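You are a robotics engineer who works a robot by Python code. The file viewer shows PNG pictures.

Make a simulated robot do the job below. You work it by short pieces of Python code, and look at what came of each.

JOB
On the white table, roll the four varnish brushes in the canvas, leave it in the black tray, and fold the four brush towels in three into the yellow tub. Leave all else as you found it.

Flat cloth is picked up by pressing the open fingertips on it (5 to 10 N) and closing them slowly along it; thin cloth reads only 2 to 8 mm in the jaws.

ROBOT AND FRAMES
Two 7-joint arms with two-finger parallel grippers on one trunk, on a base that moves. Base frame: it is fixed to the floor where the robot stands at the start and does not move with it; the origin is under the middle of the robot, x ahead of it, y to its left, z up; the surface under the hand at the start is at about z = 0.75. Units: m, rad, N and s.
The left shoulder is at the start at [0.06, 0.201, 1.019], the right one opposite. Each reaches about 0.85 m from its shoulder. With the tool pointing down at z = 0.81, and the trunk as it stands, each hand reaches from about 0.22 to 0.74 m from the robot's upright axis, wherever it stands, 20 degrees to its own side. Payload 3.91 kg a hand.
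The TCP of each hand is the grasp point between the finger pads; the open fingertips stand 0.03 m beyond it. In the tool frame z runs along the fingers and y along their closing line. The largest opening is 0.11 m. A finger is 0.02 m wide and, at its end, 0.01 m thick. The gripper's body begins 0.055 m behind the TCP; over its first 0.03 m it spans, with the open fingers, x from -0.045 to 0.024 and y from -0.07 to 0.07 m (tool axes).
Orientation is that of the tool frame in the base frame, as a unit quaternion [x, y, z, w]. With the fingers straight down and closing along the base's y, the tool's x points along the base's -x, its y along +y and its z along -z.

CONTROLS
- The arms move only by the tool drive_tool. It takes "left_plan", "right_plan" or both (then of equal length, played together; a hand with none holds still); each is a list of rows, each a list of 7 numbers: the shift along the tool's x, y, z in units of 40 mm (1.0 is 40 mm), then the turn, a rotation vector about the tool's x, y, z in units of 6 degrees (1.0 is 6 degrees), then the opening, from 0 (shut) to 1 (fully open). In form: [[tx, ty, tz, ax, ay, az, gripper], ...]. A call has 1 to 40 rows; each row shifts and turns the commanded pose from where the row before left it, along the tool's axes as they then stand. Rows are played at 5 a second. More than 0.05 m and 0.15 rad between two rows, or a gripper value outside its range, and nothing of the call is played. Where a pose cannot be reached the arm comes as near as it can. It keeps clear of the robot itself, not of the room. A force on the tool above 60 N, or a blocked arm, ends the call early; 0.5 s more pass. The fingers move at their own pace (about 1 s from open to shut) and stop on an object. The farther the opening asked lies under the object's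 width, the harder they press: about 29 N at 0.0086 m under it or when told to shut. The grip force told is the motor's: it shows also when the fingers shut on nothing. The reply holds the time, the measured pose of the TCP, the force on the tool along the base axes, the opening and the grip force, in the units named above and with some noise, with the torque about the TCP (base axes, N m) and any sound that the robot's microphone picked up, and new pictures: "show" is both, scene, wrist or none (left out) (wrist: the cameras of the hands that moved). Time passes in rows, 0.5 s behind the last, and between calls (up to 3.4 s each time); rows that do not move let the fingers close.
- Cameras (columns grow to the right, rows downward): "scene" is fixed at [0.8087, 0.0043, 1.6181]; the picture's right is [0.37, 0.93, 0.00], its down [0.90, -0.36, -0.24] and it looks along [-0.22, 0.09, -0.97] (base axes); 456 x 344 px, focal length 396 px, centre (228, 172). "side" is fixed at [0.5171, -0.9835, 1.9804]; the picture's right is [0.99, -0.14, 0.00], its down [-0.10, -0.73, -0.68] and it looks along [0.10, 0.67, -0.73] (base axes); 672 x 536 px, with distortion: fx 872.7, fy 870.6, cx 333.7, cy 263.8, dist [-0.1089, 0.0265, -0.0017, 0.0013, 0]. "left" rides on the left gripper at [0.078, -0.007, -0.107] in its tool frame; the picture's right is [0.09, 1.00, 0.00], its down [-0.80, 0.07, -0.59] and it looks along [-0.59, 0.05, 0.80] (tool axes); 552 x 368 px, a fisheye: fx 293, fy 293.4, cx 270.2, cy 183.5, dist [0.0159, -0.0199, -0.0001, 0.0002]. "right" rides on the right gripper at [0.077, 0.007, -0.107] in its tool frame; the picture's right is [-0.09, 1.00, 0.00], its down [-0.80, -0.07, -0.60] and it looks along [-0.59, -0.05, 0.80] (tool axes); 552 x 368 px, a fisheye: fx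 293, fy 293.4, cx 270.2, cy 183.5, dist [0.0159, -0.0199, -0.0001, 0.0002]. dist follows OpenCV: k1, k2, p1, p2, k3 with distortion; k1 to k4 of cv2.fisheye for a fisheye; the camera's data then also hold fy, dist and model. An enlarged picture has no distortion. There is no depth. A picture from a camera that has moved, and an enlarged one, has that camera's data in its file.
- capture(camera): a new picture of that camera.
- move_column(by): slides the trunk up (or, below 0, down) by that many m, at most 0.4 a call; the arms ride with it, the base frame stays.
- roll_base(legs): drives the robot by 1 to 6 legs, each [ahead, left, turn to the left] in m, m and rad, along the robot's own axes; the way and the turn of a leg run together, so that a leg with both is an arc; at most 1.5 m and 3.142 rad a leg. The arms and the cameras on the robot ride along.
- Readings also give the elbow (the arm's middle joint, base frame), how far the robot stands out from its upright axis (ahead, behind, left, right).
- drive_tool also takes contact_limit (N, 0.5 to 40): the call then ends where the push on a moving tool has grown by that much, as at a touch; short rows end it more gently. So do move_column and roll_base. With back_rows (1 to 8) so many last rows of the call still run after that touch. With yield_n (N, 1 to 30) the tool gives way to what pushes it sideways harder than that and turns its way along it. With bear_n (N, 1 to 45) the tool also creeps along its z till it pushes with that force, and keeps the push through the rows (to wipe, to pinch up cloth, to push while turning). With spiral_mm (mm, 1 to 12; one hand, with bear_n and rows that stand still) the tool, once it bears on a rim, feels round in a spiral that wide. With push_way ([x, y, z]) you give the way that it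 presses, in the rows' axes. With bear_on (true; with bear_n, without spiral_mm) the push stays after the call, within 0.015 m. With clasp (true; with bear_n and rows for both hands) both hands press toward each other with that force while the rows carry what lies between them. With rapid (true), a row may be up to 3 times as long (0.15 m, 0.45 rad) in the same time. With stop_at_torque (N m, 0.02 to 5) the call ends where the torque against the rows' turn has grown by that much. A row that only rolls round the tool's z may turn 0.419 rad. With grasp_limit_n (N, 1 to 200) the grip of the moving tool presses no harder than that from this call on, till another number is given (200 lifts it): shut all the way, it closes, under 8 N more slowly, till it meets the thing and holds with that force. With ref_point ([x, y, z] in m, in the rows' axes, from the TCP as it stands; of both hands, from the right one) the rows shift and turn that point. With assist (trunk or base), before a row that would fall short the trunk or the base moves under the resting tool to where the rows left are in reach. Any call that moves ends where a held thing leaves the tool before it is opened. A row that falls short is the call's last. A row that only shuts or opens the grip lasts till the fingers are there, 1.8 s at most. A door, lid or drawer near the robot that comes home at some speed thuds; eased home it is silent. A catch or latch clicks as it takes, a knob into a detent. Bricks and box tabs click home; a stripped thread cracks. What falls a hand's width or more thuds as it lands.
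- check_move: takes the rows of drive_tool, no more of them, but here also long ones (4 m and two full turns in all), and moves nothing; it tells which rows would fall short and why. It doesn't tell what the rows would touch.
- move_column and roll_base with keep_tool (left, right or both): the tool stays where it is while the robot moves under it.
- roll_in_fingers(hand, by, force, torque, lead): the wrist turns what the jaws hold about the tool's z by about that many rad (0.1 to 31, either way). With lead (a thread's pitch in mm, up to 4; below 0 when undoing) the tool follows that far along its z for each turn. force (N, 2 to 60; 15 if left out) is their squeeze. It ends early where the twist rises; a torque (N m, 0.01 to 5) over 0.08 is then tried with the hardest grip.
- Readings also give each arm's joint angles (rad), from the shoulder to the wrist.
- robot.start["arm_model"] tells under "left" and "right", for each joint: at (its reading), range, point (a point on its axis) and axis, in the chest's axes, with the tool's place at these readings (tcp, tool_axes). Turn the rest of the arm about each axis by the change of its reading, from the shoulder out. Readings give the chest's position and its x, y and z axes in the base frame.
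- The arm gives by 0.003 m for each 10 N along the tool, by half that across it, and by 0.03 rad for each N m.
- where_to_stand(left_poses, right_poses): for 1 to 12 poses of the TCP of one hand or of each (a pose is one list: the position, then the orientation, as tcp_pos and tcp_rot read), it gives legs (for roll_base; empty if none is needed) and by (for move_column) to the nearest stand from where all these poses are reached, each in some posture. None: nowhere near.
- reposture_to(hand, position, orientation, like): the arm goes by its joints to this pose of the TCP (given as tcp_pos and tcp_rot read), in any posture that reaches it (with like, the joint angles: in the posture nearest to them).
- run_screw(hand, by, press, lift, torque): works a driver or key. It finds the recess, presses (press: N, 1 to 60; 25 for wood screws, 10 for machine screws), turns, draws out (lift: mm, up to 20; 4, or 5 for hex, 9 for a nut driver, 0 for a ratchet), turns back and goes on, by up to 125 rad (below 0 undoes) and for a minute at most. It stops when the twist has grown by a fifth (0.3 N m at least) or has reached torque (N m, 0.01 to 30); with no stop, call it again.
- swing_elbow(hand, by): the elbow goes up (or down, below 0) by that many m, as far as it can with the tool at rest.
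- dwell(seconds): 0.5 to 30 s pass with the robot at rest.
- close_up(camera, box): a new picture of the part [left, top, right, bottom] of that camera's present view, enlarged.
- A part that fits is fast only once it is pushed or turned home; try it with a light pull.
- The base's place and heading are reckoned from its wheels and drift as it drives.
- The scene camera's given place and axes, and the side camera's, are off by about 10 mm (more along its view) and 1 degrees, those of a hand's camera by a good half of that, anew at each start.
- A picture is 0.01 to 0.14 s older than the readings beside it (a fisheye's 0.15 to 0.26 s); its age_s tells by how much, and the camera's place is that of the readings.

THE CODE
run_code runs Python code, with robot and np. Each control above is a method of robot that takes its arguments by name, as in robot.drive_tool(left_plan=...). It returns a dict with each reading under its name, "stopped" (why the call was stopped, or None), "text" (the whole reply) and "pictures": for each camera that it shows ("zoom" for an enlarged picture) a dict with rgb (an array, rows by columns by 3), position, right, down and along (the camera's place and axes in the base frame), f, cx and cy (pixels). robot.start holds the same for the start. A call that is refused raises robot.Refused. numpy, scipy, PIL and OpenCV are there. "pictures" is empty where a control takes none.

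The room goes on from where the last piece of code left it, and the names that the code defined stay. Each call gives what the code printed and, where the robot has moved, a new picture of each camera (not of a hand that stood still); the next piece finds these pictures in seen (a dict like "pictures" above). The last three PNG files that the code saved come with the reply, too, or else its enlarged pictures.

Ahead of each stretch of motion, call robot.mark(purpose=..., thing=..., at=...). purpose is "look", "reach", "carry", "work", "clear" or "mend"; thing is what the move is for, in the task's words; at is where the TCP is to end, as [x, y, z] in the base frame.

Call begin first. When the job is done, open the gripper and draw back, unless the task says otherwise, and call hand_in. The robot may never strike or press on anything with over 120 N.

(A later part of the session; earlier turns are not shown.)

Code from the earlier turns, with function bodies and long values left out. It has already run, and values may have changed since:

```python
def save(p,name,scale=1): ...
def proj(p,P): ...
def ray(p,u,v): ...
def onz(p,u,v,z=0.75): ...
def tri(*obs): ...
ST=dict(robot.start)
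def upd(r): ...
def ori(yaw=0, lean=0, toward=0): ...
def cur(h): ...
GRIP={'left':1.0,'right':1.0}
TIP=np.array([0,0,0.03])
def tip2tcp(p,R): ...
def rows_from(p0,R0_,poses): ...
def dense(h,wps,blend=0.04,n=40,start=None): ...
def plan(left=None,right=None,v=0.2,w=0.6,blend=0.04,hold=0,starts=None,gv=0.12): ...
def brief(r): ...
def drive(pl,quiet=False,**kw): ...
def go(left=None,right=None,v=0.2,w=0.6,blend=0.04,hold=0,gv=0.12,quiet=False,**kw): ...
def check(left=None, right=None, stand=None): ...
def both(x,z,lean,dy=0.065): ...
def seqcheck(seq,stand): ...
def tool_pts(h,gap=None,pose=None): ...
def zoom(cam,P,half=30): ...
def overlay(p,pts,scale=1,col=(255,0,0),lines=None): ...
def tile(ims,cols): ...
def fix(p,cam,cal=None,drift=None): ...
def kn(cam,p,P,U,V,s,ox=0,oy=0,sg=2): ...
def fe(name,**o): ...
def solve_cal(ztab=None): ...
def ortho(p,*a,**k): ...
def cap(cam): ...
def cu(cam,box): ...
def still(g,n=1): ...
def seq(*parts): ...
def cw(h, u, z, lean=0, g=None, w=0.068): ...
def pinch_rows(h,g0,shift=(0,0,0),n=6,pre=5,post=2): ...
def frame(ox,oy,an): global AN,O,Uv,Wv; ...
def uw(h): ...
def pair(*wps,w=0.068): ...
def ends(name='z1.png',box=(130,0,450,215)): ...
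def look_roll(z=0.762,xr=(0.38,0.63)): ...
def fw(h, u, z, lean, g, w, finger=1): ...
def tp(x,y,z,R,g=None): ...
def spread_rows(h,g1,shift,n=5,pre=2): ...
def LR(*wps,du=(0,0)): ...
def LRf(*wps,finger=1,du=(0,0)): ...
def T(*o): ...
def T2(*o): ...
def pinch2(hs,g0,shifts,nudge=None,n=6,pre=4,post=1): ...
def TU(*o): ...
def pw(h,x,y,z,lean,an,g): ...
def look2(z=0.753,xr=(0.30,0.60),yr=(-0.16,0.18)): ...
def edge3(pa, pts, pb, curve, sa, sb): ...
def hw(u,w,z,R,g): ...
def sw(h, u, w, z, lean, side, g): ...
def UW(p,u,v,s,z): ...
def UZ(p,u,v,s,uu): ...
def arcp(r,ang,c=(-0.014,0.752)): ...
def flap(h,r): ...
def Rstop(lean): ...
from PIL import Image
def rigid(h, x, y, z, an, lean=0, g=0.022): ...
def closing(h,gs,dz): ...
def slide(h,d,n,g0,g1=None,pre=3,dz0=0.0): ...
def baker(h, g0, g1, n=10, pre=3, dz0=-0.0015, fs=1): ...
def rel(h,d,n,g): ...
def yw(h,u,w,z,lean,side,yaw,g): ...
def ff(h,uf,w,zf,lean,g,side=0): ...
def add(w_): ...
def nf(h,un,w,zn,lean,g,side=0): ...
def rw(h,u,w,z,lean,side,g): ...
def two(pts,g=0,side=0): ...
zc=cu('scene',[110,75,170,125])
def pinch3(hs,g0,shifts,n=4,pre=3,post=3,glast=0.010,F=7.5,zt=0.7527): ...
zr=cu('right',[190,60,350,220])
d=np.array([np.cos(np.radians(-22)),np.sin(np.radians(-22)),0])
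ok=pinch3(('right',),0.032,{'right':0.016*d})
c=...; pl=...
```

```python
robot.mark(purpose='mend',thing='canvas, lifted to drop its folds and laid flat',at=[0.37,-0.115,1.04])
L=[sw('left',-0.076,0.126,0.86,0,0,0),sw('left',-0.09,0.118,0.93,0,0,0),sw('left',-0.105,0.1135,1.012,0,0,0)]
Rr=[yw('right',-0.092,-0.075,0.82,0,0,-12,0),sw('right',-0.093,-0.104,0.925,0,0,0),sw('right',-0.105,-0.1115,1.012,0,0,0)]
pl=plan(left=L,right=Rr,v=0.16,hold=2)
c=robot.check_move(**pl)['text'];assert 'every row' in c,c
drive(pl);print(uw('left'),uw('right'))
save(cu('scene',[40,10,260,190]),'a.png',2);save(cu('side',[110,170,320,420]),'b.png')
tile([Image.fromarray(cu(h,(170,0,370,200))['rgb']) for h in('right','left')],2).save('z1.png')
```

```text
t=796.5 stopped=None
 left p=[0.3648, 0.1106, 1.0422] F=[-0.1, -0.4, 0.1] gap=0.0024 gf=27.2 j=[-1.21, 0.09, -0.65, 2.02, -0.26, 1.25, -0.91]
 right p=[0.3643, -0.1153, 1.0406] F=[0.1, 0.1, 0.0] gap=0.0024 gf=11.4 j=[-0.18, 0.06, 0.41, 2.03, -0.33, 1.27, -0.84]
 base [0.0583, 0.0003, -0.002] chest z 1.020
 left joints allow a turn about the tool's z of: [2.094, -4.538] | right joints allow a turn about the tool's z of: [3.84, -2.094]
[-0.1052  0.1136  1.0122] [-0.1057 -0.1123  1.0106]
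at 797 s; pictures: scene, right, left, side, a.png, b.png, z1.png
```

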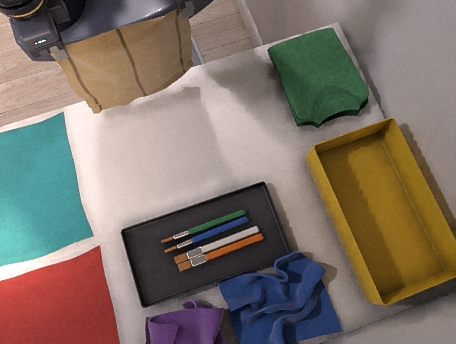

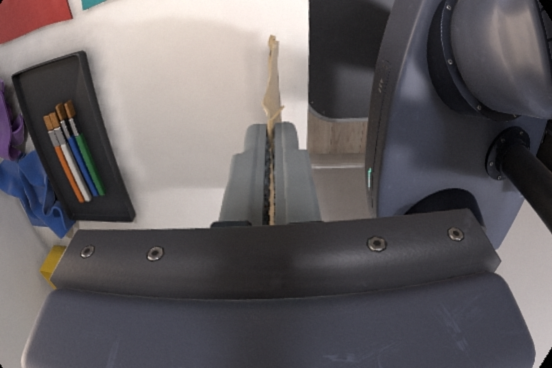

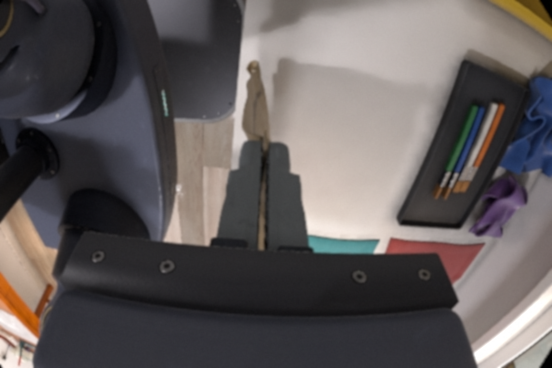

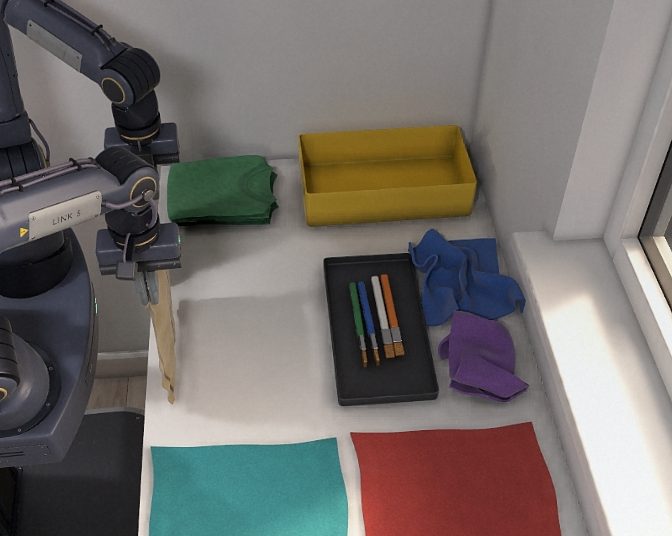

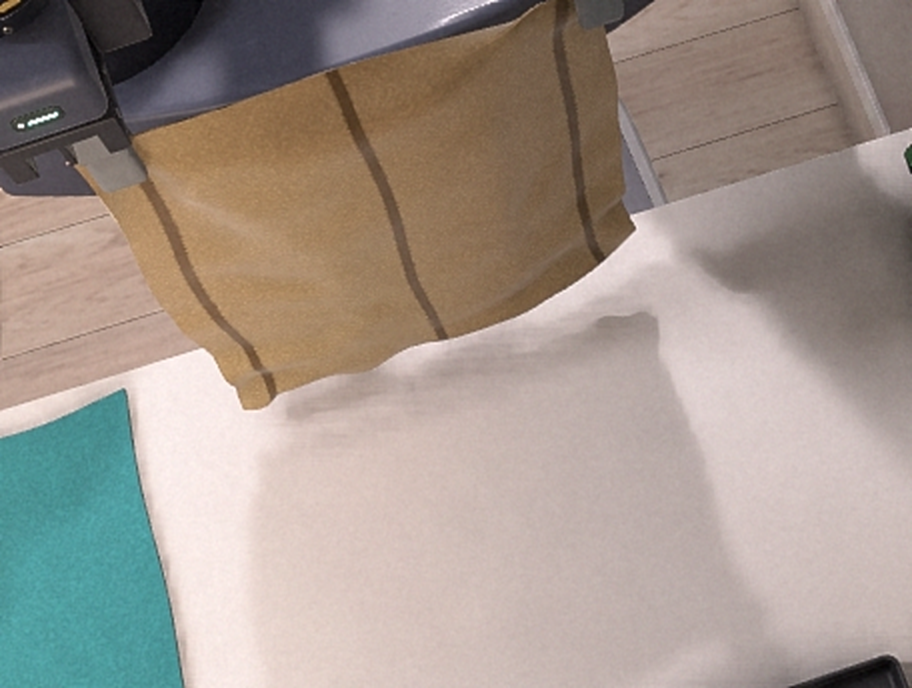

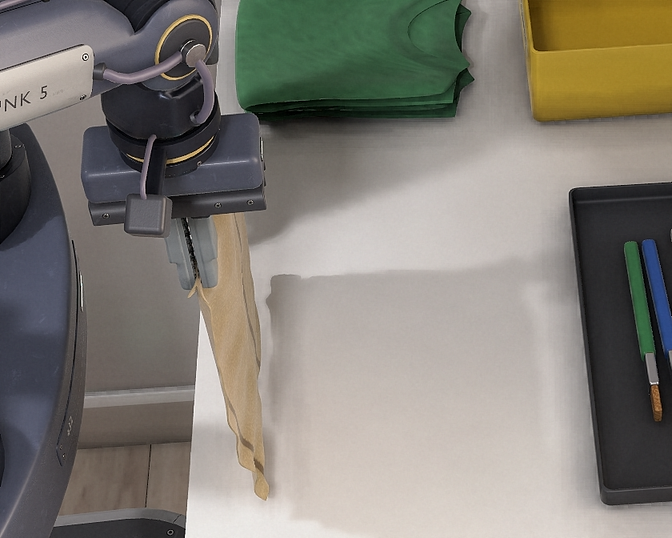

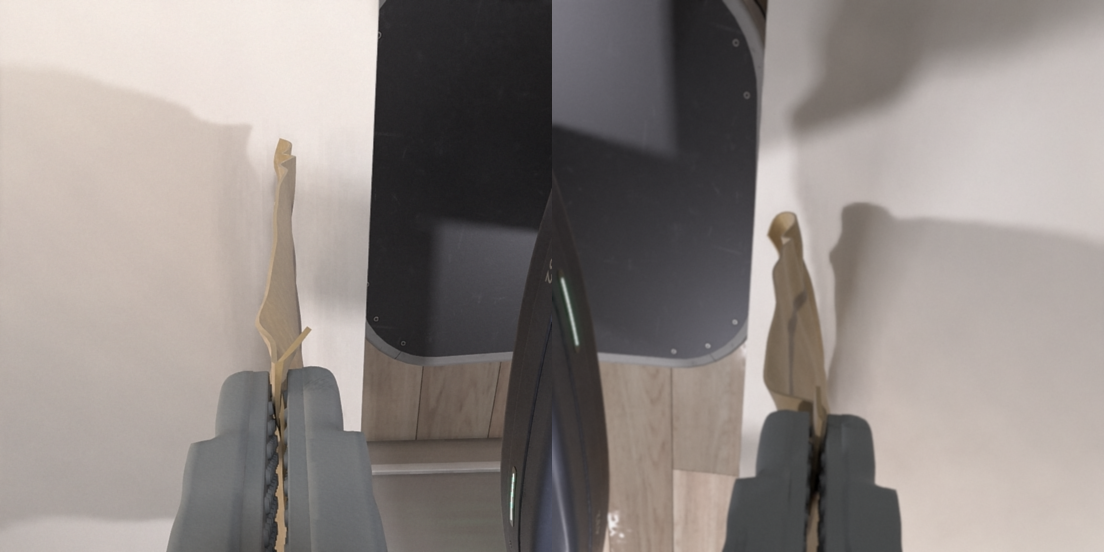

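```python
pl=plan(**two([(-0.124,0.1128,1.008,0),(-0.102,0.1128,0.972,3),(0.092,0.1128,0.782,6),(0.113,0.1128,0.760,0),(0.114,0.1128,0.7555,0)]),v=[0.1,0.1,0.15,0.08,0.04],blend=0.015)
c=robot.check_move(**pl)['text'];assert 'every row' in c,c
drive(pl);print(uw('left'),uw('right'))
zc=cu('scene',[70,70,260,230]);save(zc,'a.png',2)
tile([Image.fromarray(cu(h,(110,0,450,240))['rgb']) for h in('right','left')],2).save('z1.png')
```

```text
t=803.4 stopped=None
 left p=[0.5847, 0.109, 0.7853] F=[0.2, -0.1, 0.4] gap=0.0024 gf=27.6 j=[-0.49, 1.04, -0.51, 1.52, 0.15, 0.72, -1.49]
 right p=[0.5852, -0.1157, 0.7857] F=[0.0, -0.2, 0.3] gap=0.0024 gf=11.9 j=[-0.05, 0.97, 0.16, 1.52, -0.67, 0.83, -0.92]
 base [0.0583, 0.0003, -0.002] chest z 1.019
 left joints allow a turn about the tool's z of: [2.269, -5.061] | right joints allow a turn about the tool's z of: [5.061, -2.269]
[0.1147 0.1119 0.7553] [ 0.1152 -0.1126  0.7557]
at 803 s; pictures: scene, right, left, side, a.png, z1.png
```

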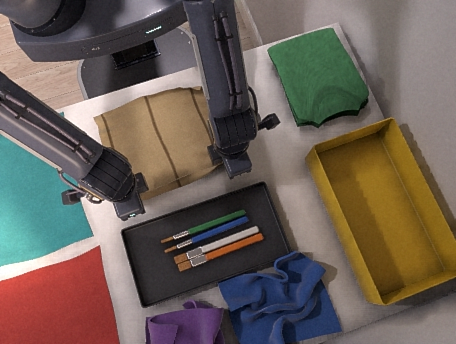

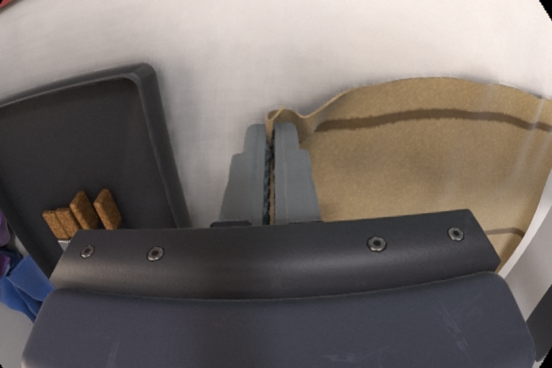

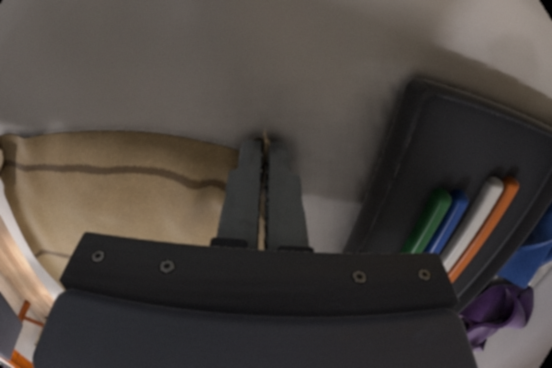

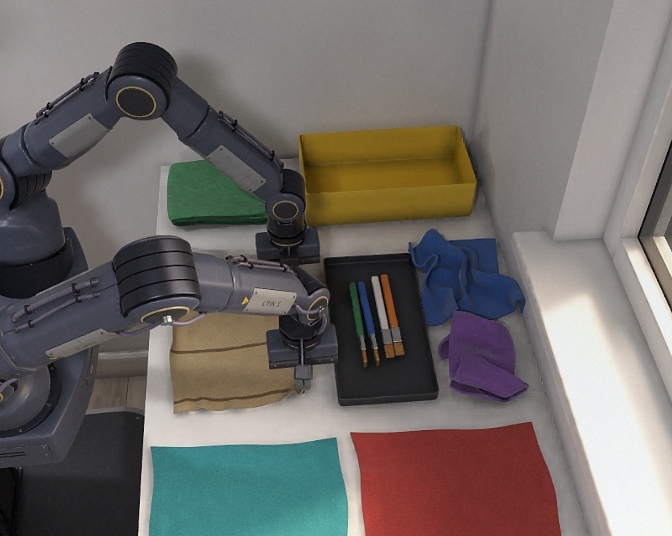

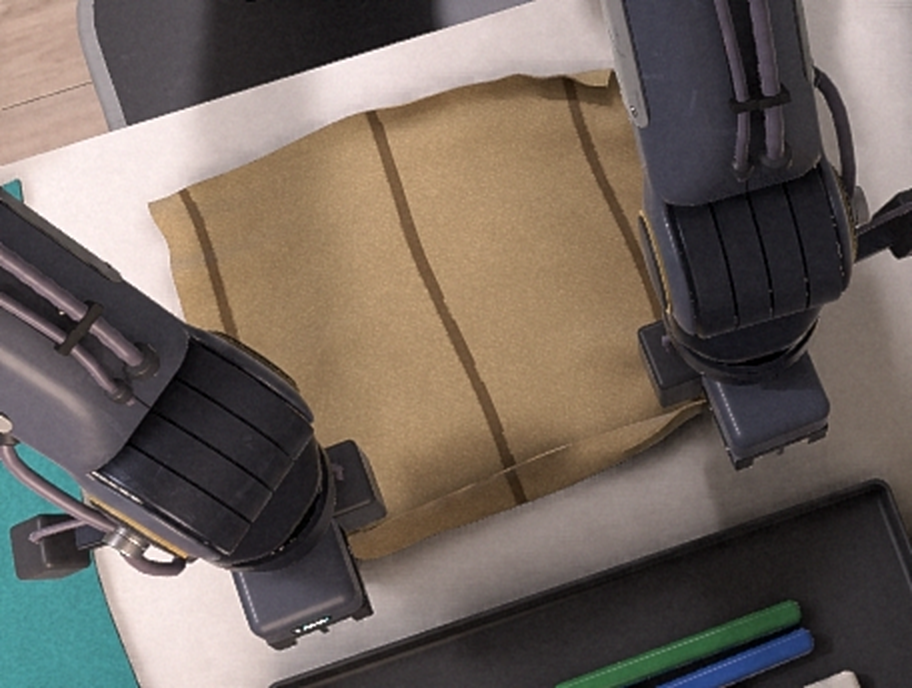

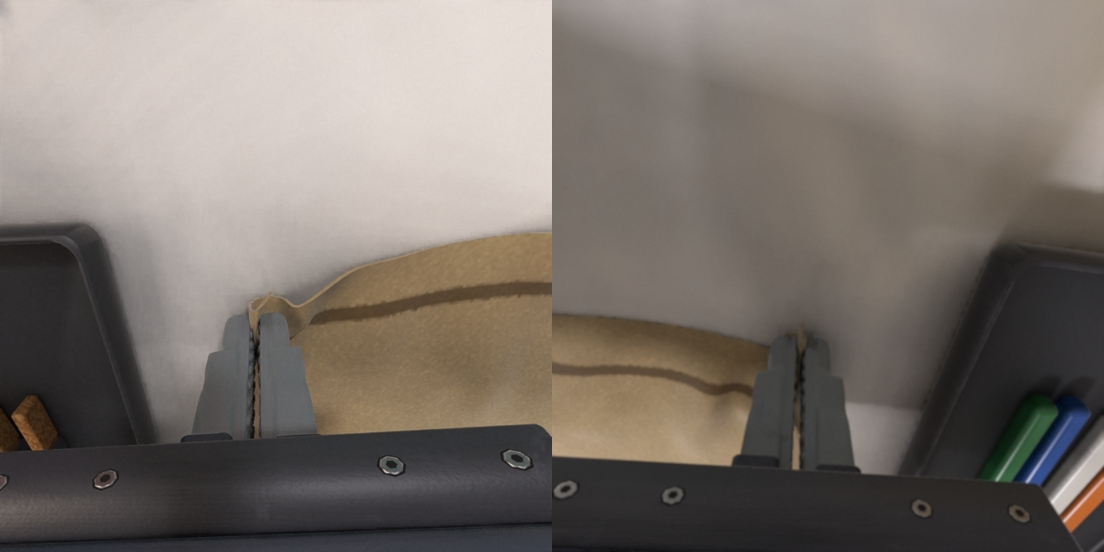

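```python
zc=cu('scene',[150,185,280,280]);save(zc,'a.png',2)
tile([ortho(q,(0.33,0.65),(-0.17,0.17),z=0.753,res=0.0005,grid=0.02) for q in(cu('scene',[85,70,255,225]),)]+[ortho(zc,(0.66,0.80),(-0.12,0.14),z=0.768,res=0.0003,grid=0.02)],2).save('o1.png')
```

```text
at 803 s; pictures: a.png, o1.png
```

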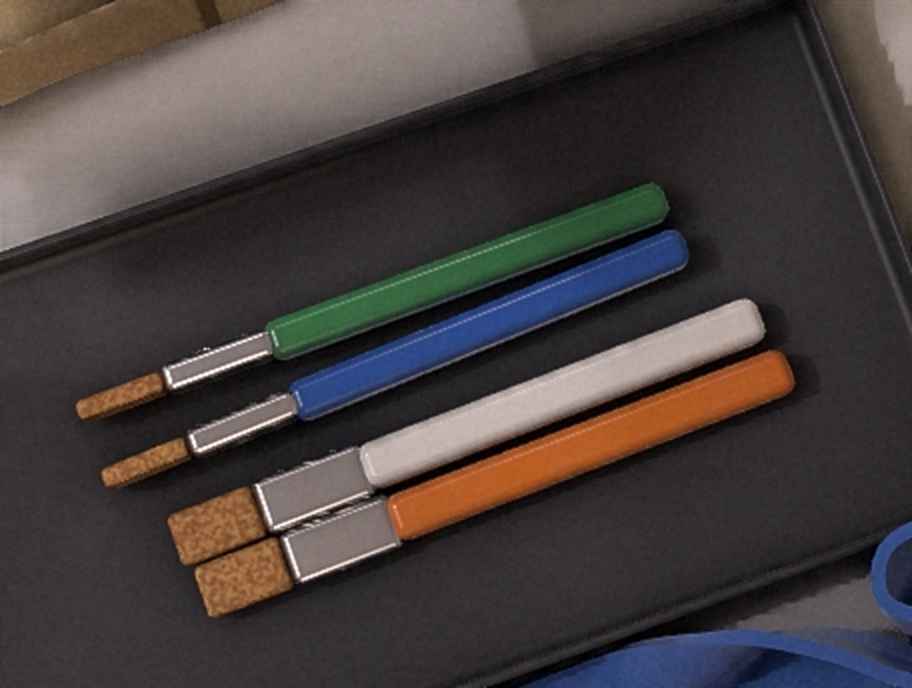

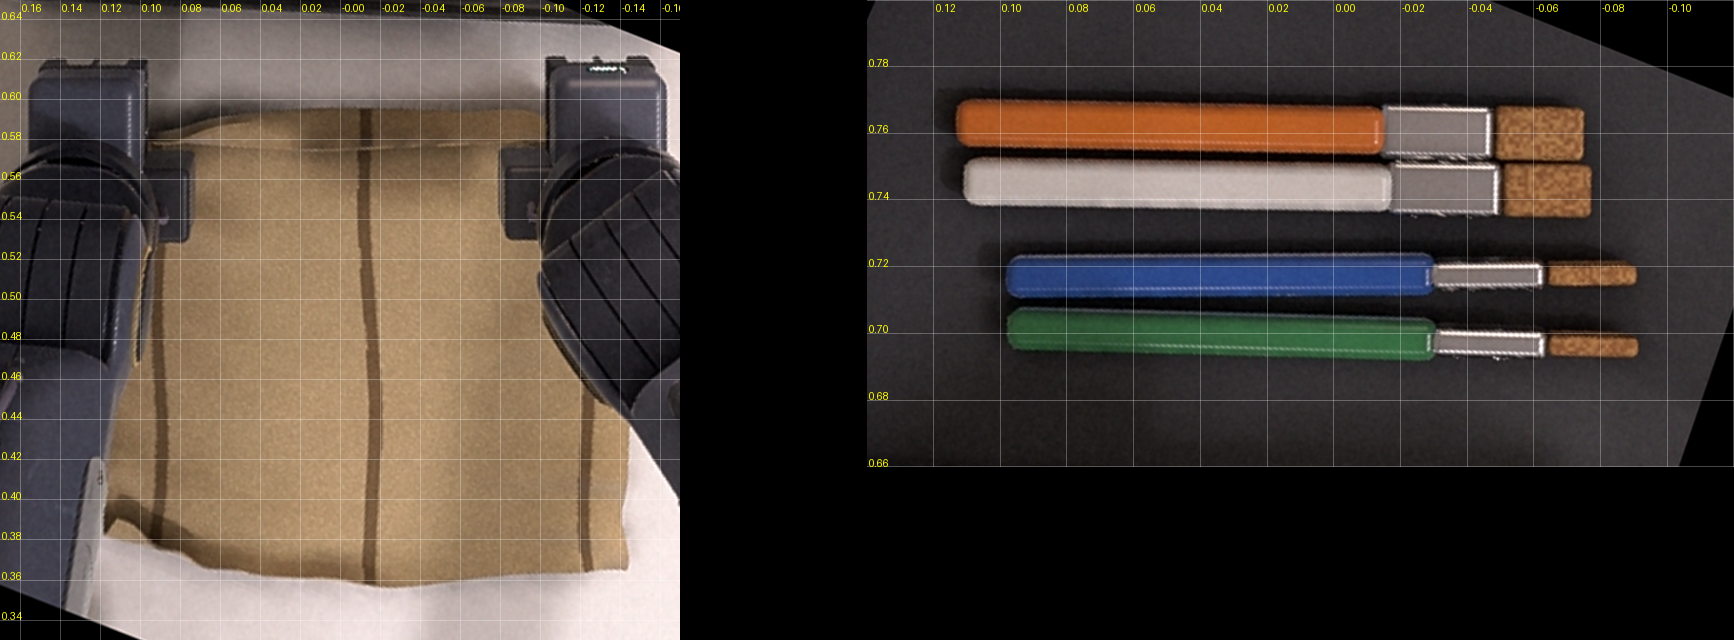

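```python
drive({'right_plan':still(0.008,1)+still(0.02,1)},quiet=True)
robot.mark(purpose='reach',thing='grey and orange varnish brushes',at=[0.755,-0.01,0.79])
pl=plan(right=[sw('right',0.116,-0.115,0.795,0,2,0.022),sw('right',0.22,-0.04,0.81,0,15,0.036),sw('right',0.2845,0.003,0.785,0,20,0.036)],v=0.18,blend=0.02)
c=robot.check_move(**pl)['text'];assert 'every row' in c,c
drive(pl);print(uw('right'))
zr=cu('right',[170,40,400,240]);save(zr,'b.png',2);save(cu('scene',[70,70,260,230]),'a.png',2)
```

```text
t=807.9 stopped=None
 left p=[0.5847, 0.1092, 0.7854] F=[0.4, -0.1, 0.9] gap=0.0024 gf=27.6 j=[-0.49, 1.04, -0.51, 1.52, 0.15, 0.72, -1.49]
 right p=[0.7546, -0.0097, 0.8134] F=[-0.3, 0.0, 0.4] gap=0.0358 gf=0.0 j=[-0.12, 1.54, 0.4, 0.26, -0.41, 1.36, -1.35]
 base [0.0583, 0.0003, -0.002] chest z 1.019
 right joints allow a turn about the tool's z of: [4.363, -1.571]
[0.2845 0.0037 0.7852]
at 808 s; pictures: scene, right, side, b.png, a.png
```

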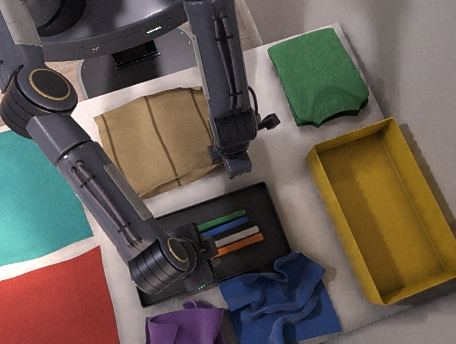

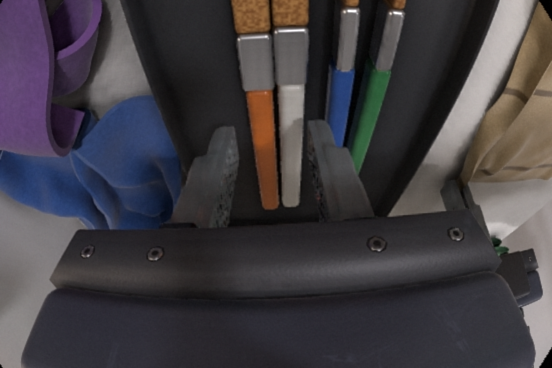

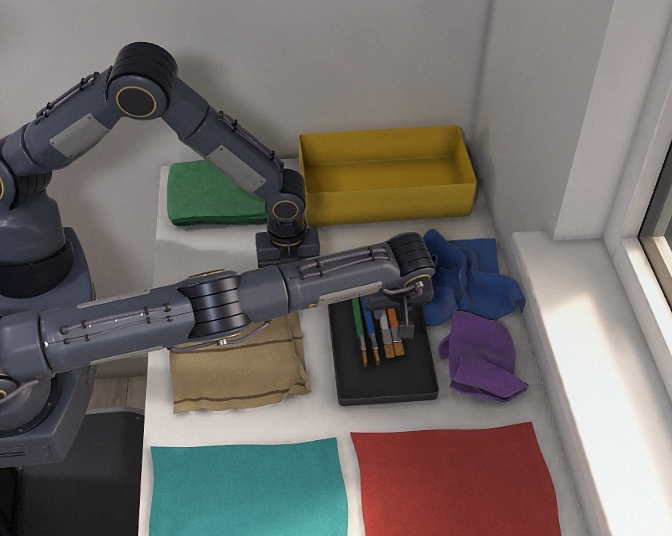

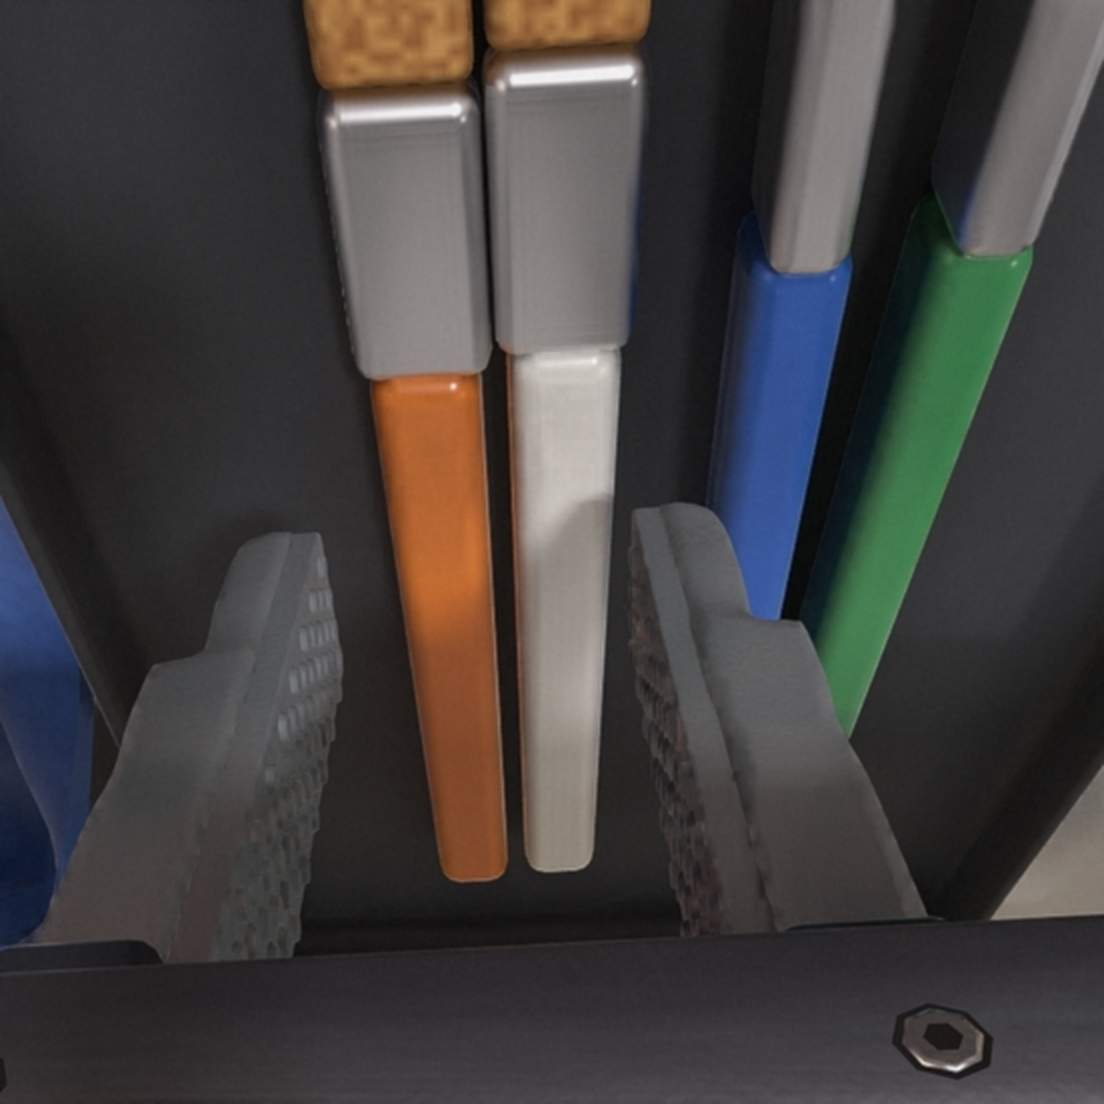

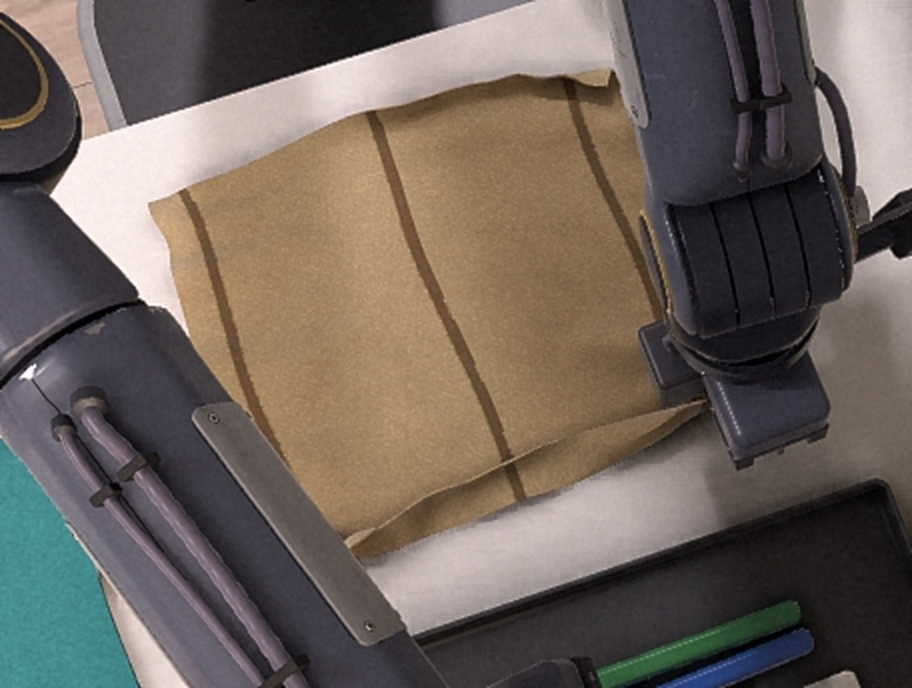

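```python
for nm,px in (('or far',(373,385)),('or far',(395,560)),('grey near',(620,360)),('grey near',(610,540)),('blue far top',(752,285)),('blue near',(850,270)),('green far',(952,268)),('green near',(1031,262)),('green near',(930,540)),('or root',(428,378)),('grey root',(565,352)),('blue root',(805,275)),('green root',(995,258)),('or end',(475,880)),('grey end',(558,870))):
    print(nm,UW(zr,*px,2,0.7675))
```

```text
or far [ 0.2971 -0.0154  0.7675]
or far [0.2983 0.0146 0.7675]
grey near [ 0.2677 -0.0161  0.7675]
grey near [0.2684 0.0138 0.7675]
blue far top [ 0.2533 -0.0247  0.7675]
blue near [ 0.2427 -0.0255  0.7675]
green far [ 0.2315 -0.0247  0.7675]
green near [ 0.2229 -0.0246  0.7675]
green near [0.2238 0.0185 0.7675]
or root [ 0.2905 -0.0157  0.7675]
grey root [ 0.2742 -0.0178  0.7675]
blue root [ 0.2476 -0.0254  0.7675]
green root [ 0.227  -0.0255  0.7675]
or end [0.2942 0.1092 0.7675]
grey end [0.2772 0.1072 0.7675]
at 808 s; pictures: none, as the robot has not moved
```

```python
pl=plan(right=[yw('right',0.283,0.003,0.7607,0,20,-1,0.036)],v=0.07)
pl['right_plan']+=still(0.023,2)
drive(pl,quiet=True);print(uw('right'),ST['right_contact_force'],ST['right_finger_gap'],ST['right_finger_force'])
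assert 0.025<ST['right_finger_gap']<0.033
g=0.023
robot.mark(purpose='carry',thing='grey and orange varnish brushes onto the canvas',at=[0.504,-0.036,0.787])
pl=plan(right=[yw('right',0.278,-0.005,0.797,0,20,-1,g),yw('right',0.15,-0.04,0.805,0,20,0,g),yw('right',0.034,-0.024,0.795,0,20,0,g),yw('right',0.034,-0.023,0.7595,0,20,0,g)],v=[0.1,0.18,0.16,0.05],blend=0.02,hold=1)
c=robot.check_move(**pl)['text'];assert 'every row' in c,c
drive(pl);print(uw('right'))
zr=cu('right',[170,20,400,240]);save(zr,'b.png',1.5);save(cu('scene',[70,70,260,230]),'a.png',2)
```

```text
[0.2829 0.0022 0.7606] [-0.2, -0.2, 0.4] 0.0296 18.2
t=818.0 stopped=None
 left p=[0.5847, 0.109, 0.7854] F=[0.0, 0.1, 0.7] gap=0.0024 gf=27.7 j=[-0.49, 1.05, -0.51, 1.52, 0.15, 0.72, -1.49]
 right p=[0.5043, -0.0357, 0.7873] F=[-0.2, -0.1, 0.3] gap=0.0296 gf=18.9 j=[0.02, 0.91, 0.29, 1.84, -0.54, 0.47, -0.92]
 base [0.0583, 0.0003, -0.002] chest z 1.020
 right joints allow a turn about the tool's z of: [5.236, -2.618]
[ 0.0345 -0.0225  0.7591]
at 818 s; pictures: scene, right, side, b.png, a.png
```

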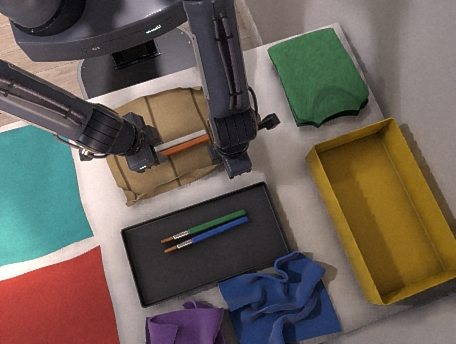

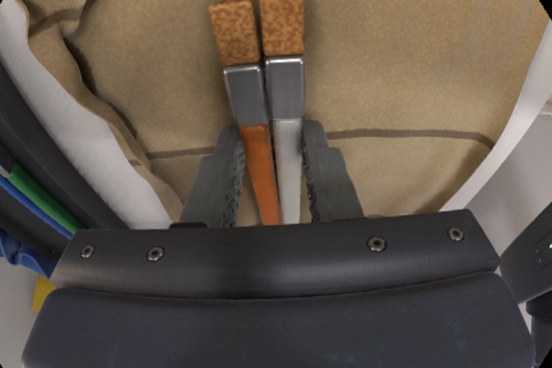

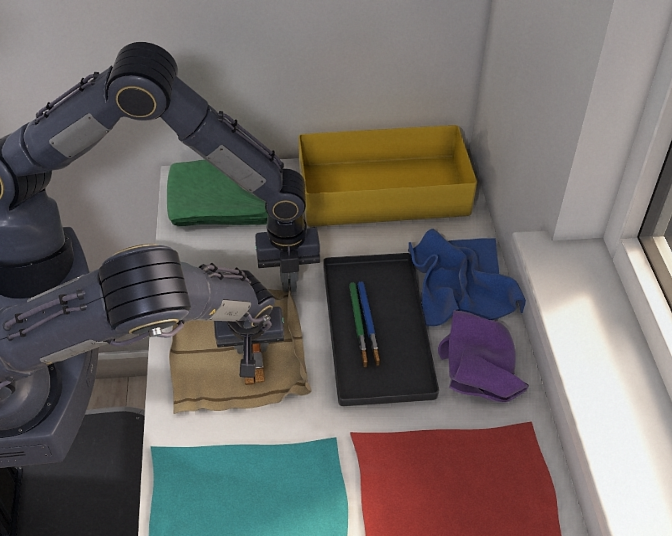

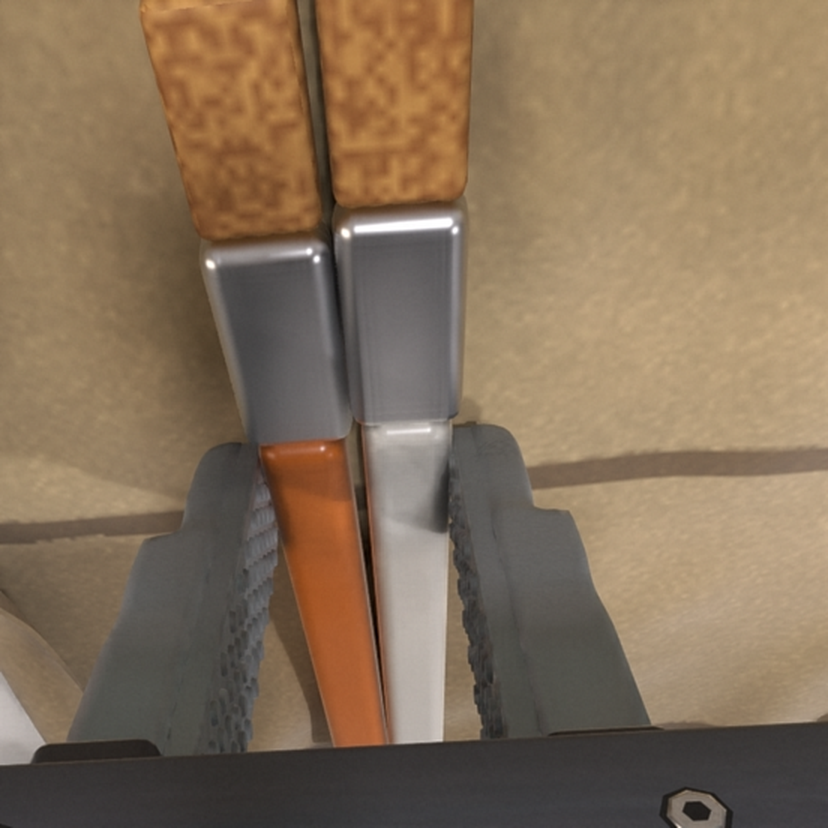

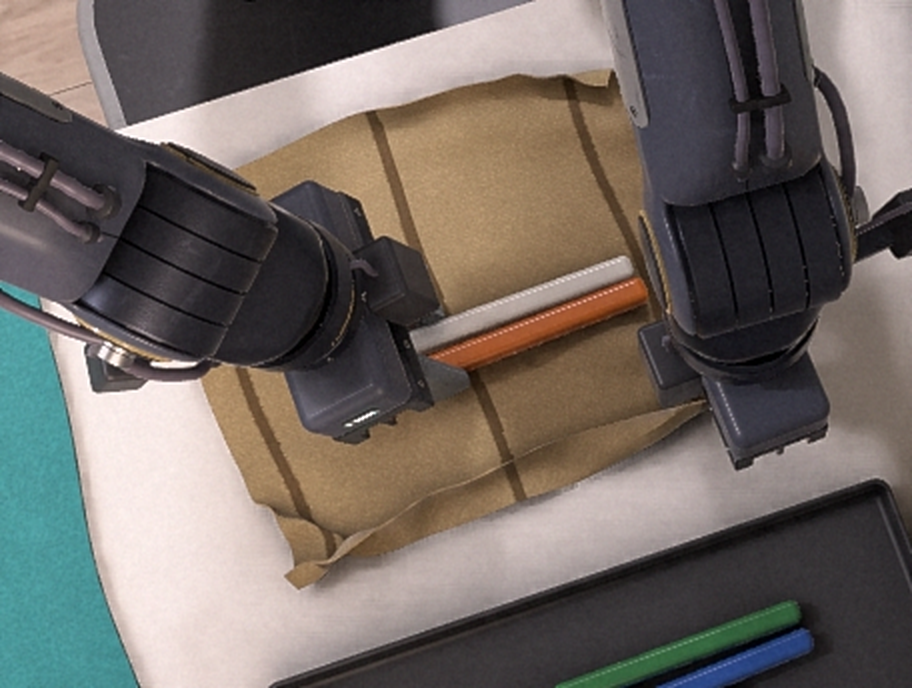

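```python
drive({'right_plan':rel('right',[0,0,-0.0012],1,g)+still(0.038,2)},quiet=True);print(uw('right'),ST['right_contact_force'])
robot.mark(purpose='reach',thing='green and blue varnish brushes',at=[0.708,-0.02,0.79])
pl=plan(right=[sw('right',0.035,-0.026,0.795,0,20,0.038),sw('right',0.15,-0.025,0.81,0,20,0.044),sw('right',0.238,-0.007,0.795,0,20,0.044),sw('right',0.238,-0.007,0.7628,0,20,0.044)],v=[0.1,0.2,0.18,0.08],blend=0.02)
pl['right_plan']+=still(0.034,1)+still(0.019,2)
c=robot.check_move(**pl)['text'];assert 'every row' in c,c
drive(pl);print(uw('right'))
zr=cu('right',[170,20,400,240]);save(zr,'b.png',1.5);zc=cu('scene',[110,120,230,190]);save(zc,'a.png',2)
ortho(cu('scene',[100,100,240,210]),(0.46,0.55),(-0.16,0.13),z=0.7655,res=0.00025,grid=0.01).save('o1.png')
```

```text
[ 0.034  -0.0221  0.7581] [-0.1, 0.0, 0.5]
t=829.5 stopped=None
 left p=[0.5847, 0.1091, 0.7854] F=[0.1, -0.1, 0.5] gap=0.0024 gf=27.6 j=[-0.49, 1.04, -0.51, 1.52, 0.15, 0.72, -1.49]
 right p=[0.7081, -0.0199, 0.7906] F=[-0.3, 0.1, 0.1] gap=0.0232 gf=11.0 j=[-0.01, 1.33, 0.4, 0.81, -0.44, 1.07, -1.24]
 base [0.0583, 0.0003, -0.002] chest z 1.020
 right joints allow a turn about the tool's z of: [4.712, -1.92]
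[ 0.238  -0.0067  0.7624]
at 830 s; pictures: scene, right, side, b.png, a.png, o1.png
```

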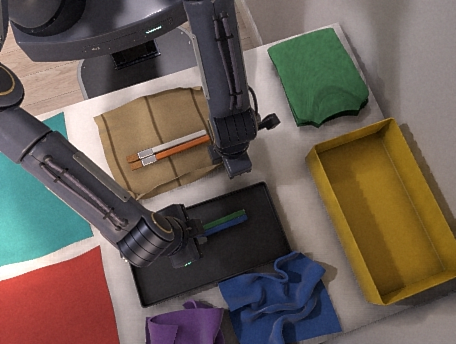

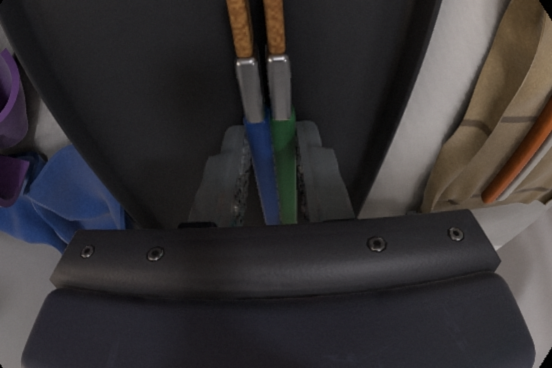

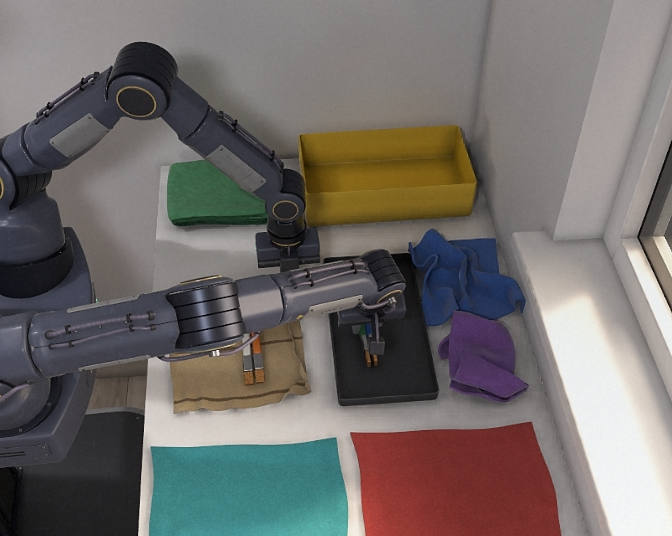

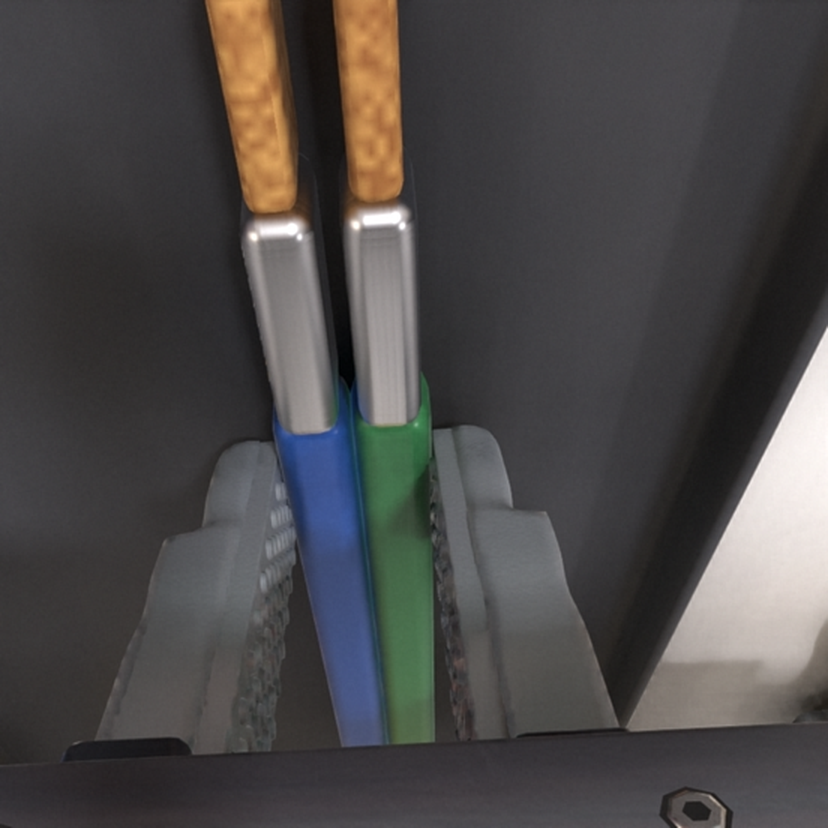

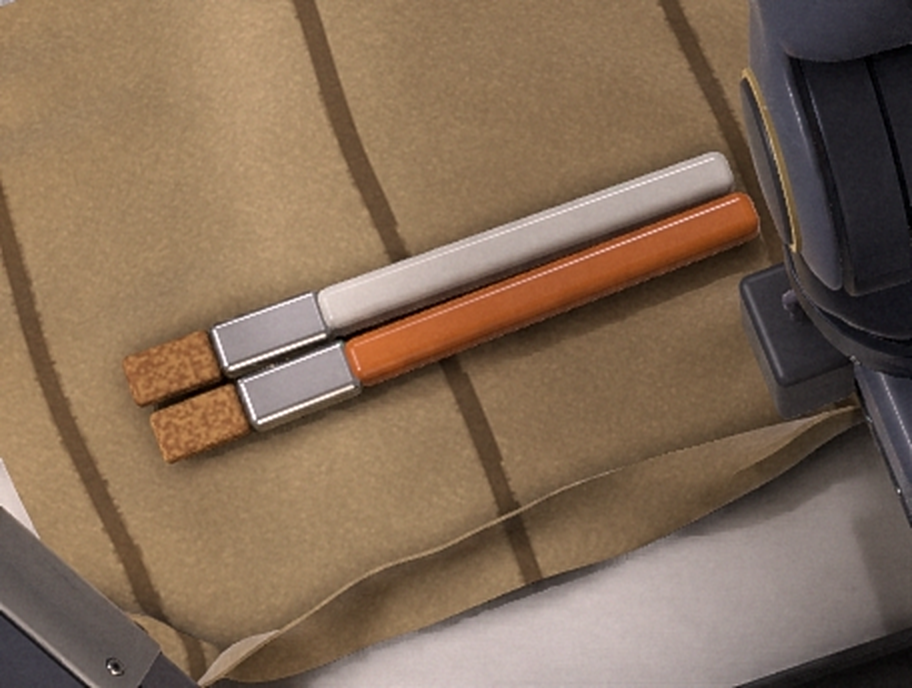

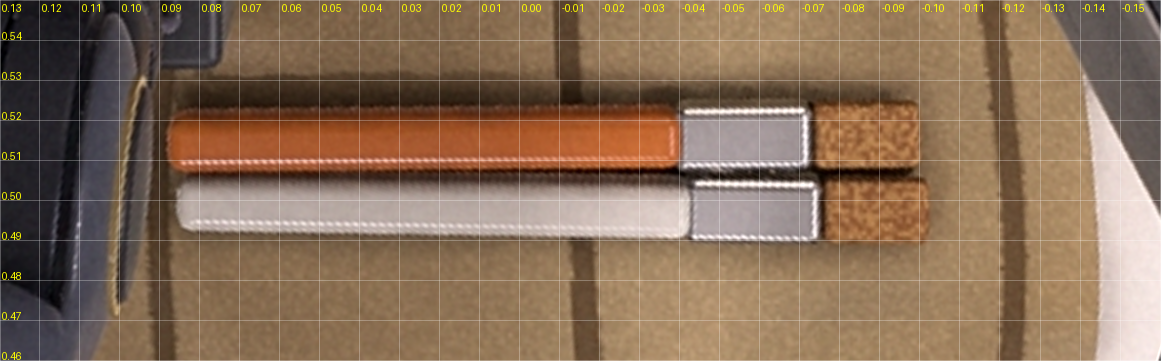

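```python
g=0.019
robot.mark(purpose='carry',thing='green and blue varnish brushes onto the canvas',at=[0.505,-0.035,0.80])
pl=plan(right=[sw('right',0.235,-0.012,0.80,0,20,g),sw('right',0.14,-0.04,0.81,0,20,g),sw('right',0.0355,-0.023,0.803,0,20,g),sw('right',0.0355,-0.022,0.776,0,20,g)],v=[0.1,0.17,0.15,0.05],blend=0.02,hold=1)
c=robot.check_move(**pl)['text'];assert 'every row' in c,c
drive(pl);print(uw('right'))
zr=cu('right',[170,20,400,240]);save(zr,'b.png',1.5);save(cu('scene',[140,115,225,180]),'a.png',2);save(cu('side',[215,285,300,395]),'c.png')
```

```text
t=832.2 stopped=None
 left p=[0.5847, 0.109, 0.7853] F=[0.3, 0.0, 0.7] gap=0.0024 gf=27.6 j=[-0.49, 1.05, -0.51, 1.52, 0.15, 0.72, -1.49]
 right p=[0.5057, -0.0358, 0.8038] F=[-0.2, -0.1, 0.1] gap=0.0232 gf=11.8 j=[0.03, 0.87, 0.32, 1.83, -0.5, 0.52, -0.96]
 base [0.0583, 0.0003, -0.002] chest z 1.020
 right joints allow a turn about the tool's z of: [5.236, -2.618]
[ 0.0356 -0.0224  0.7757]
at 832 s; pictures: scene, right, side, b.png, a.png, c.png
```

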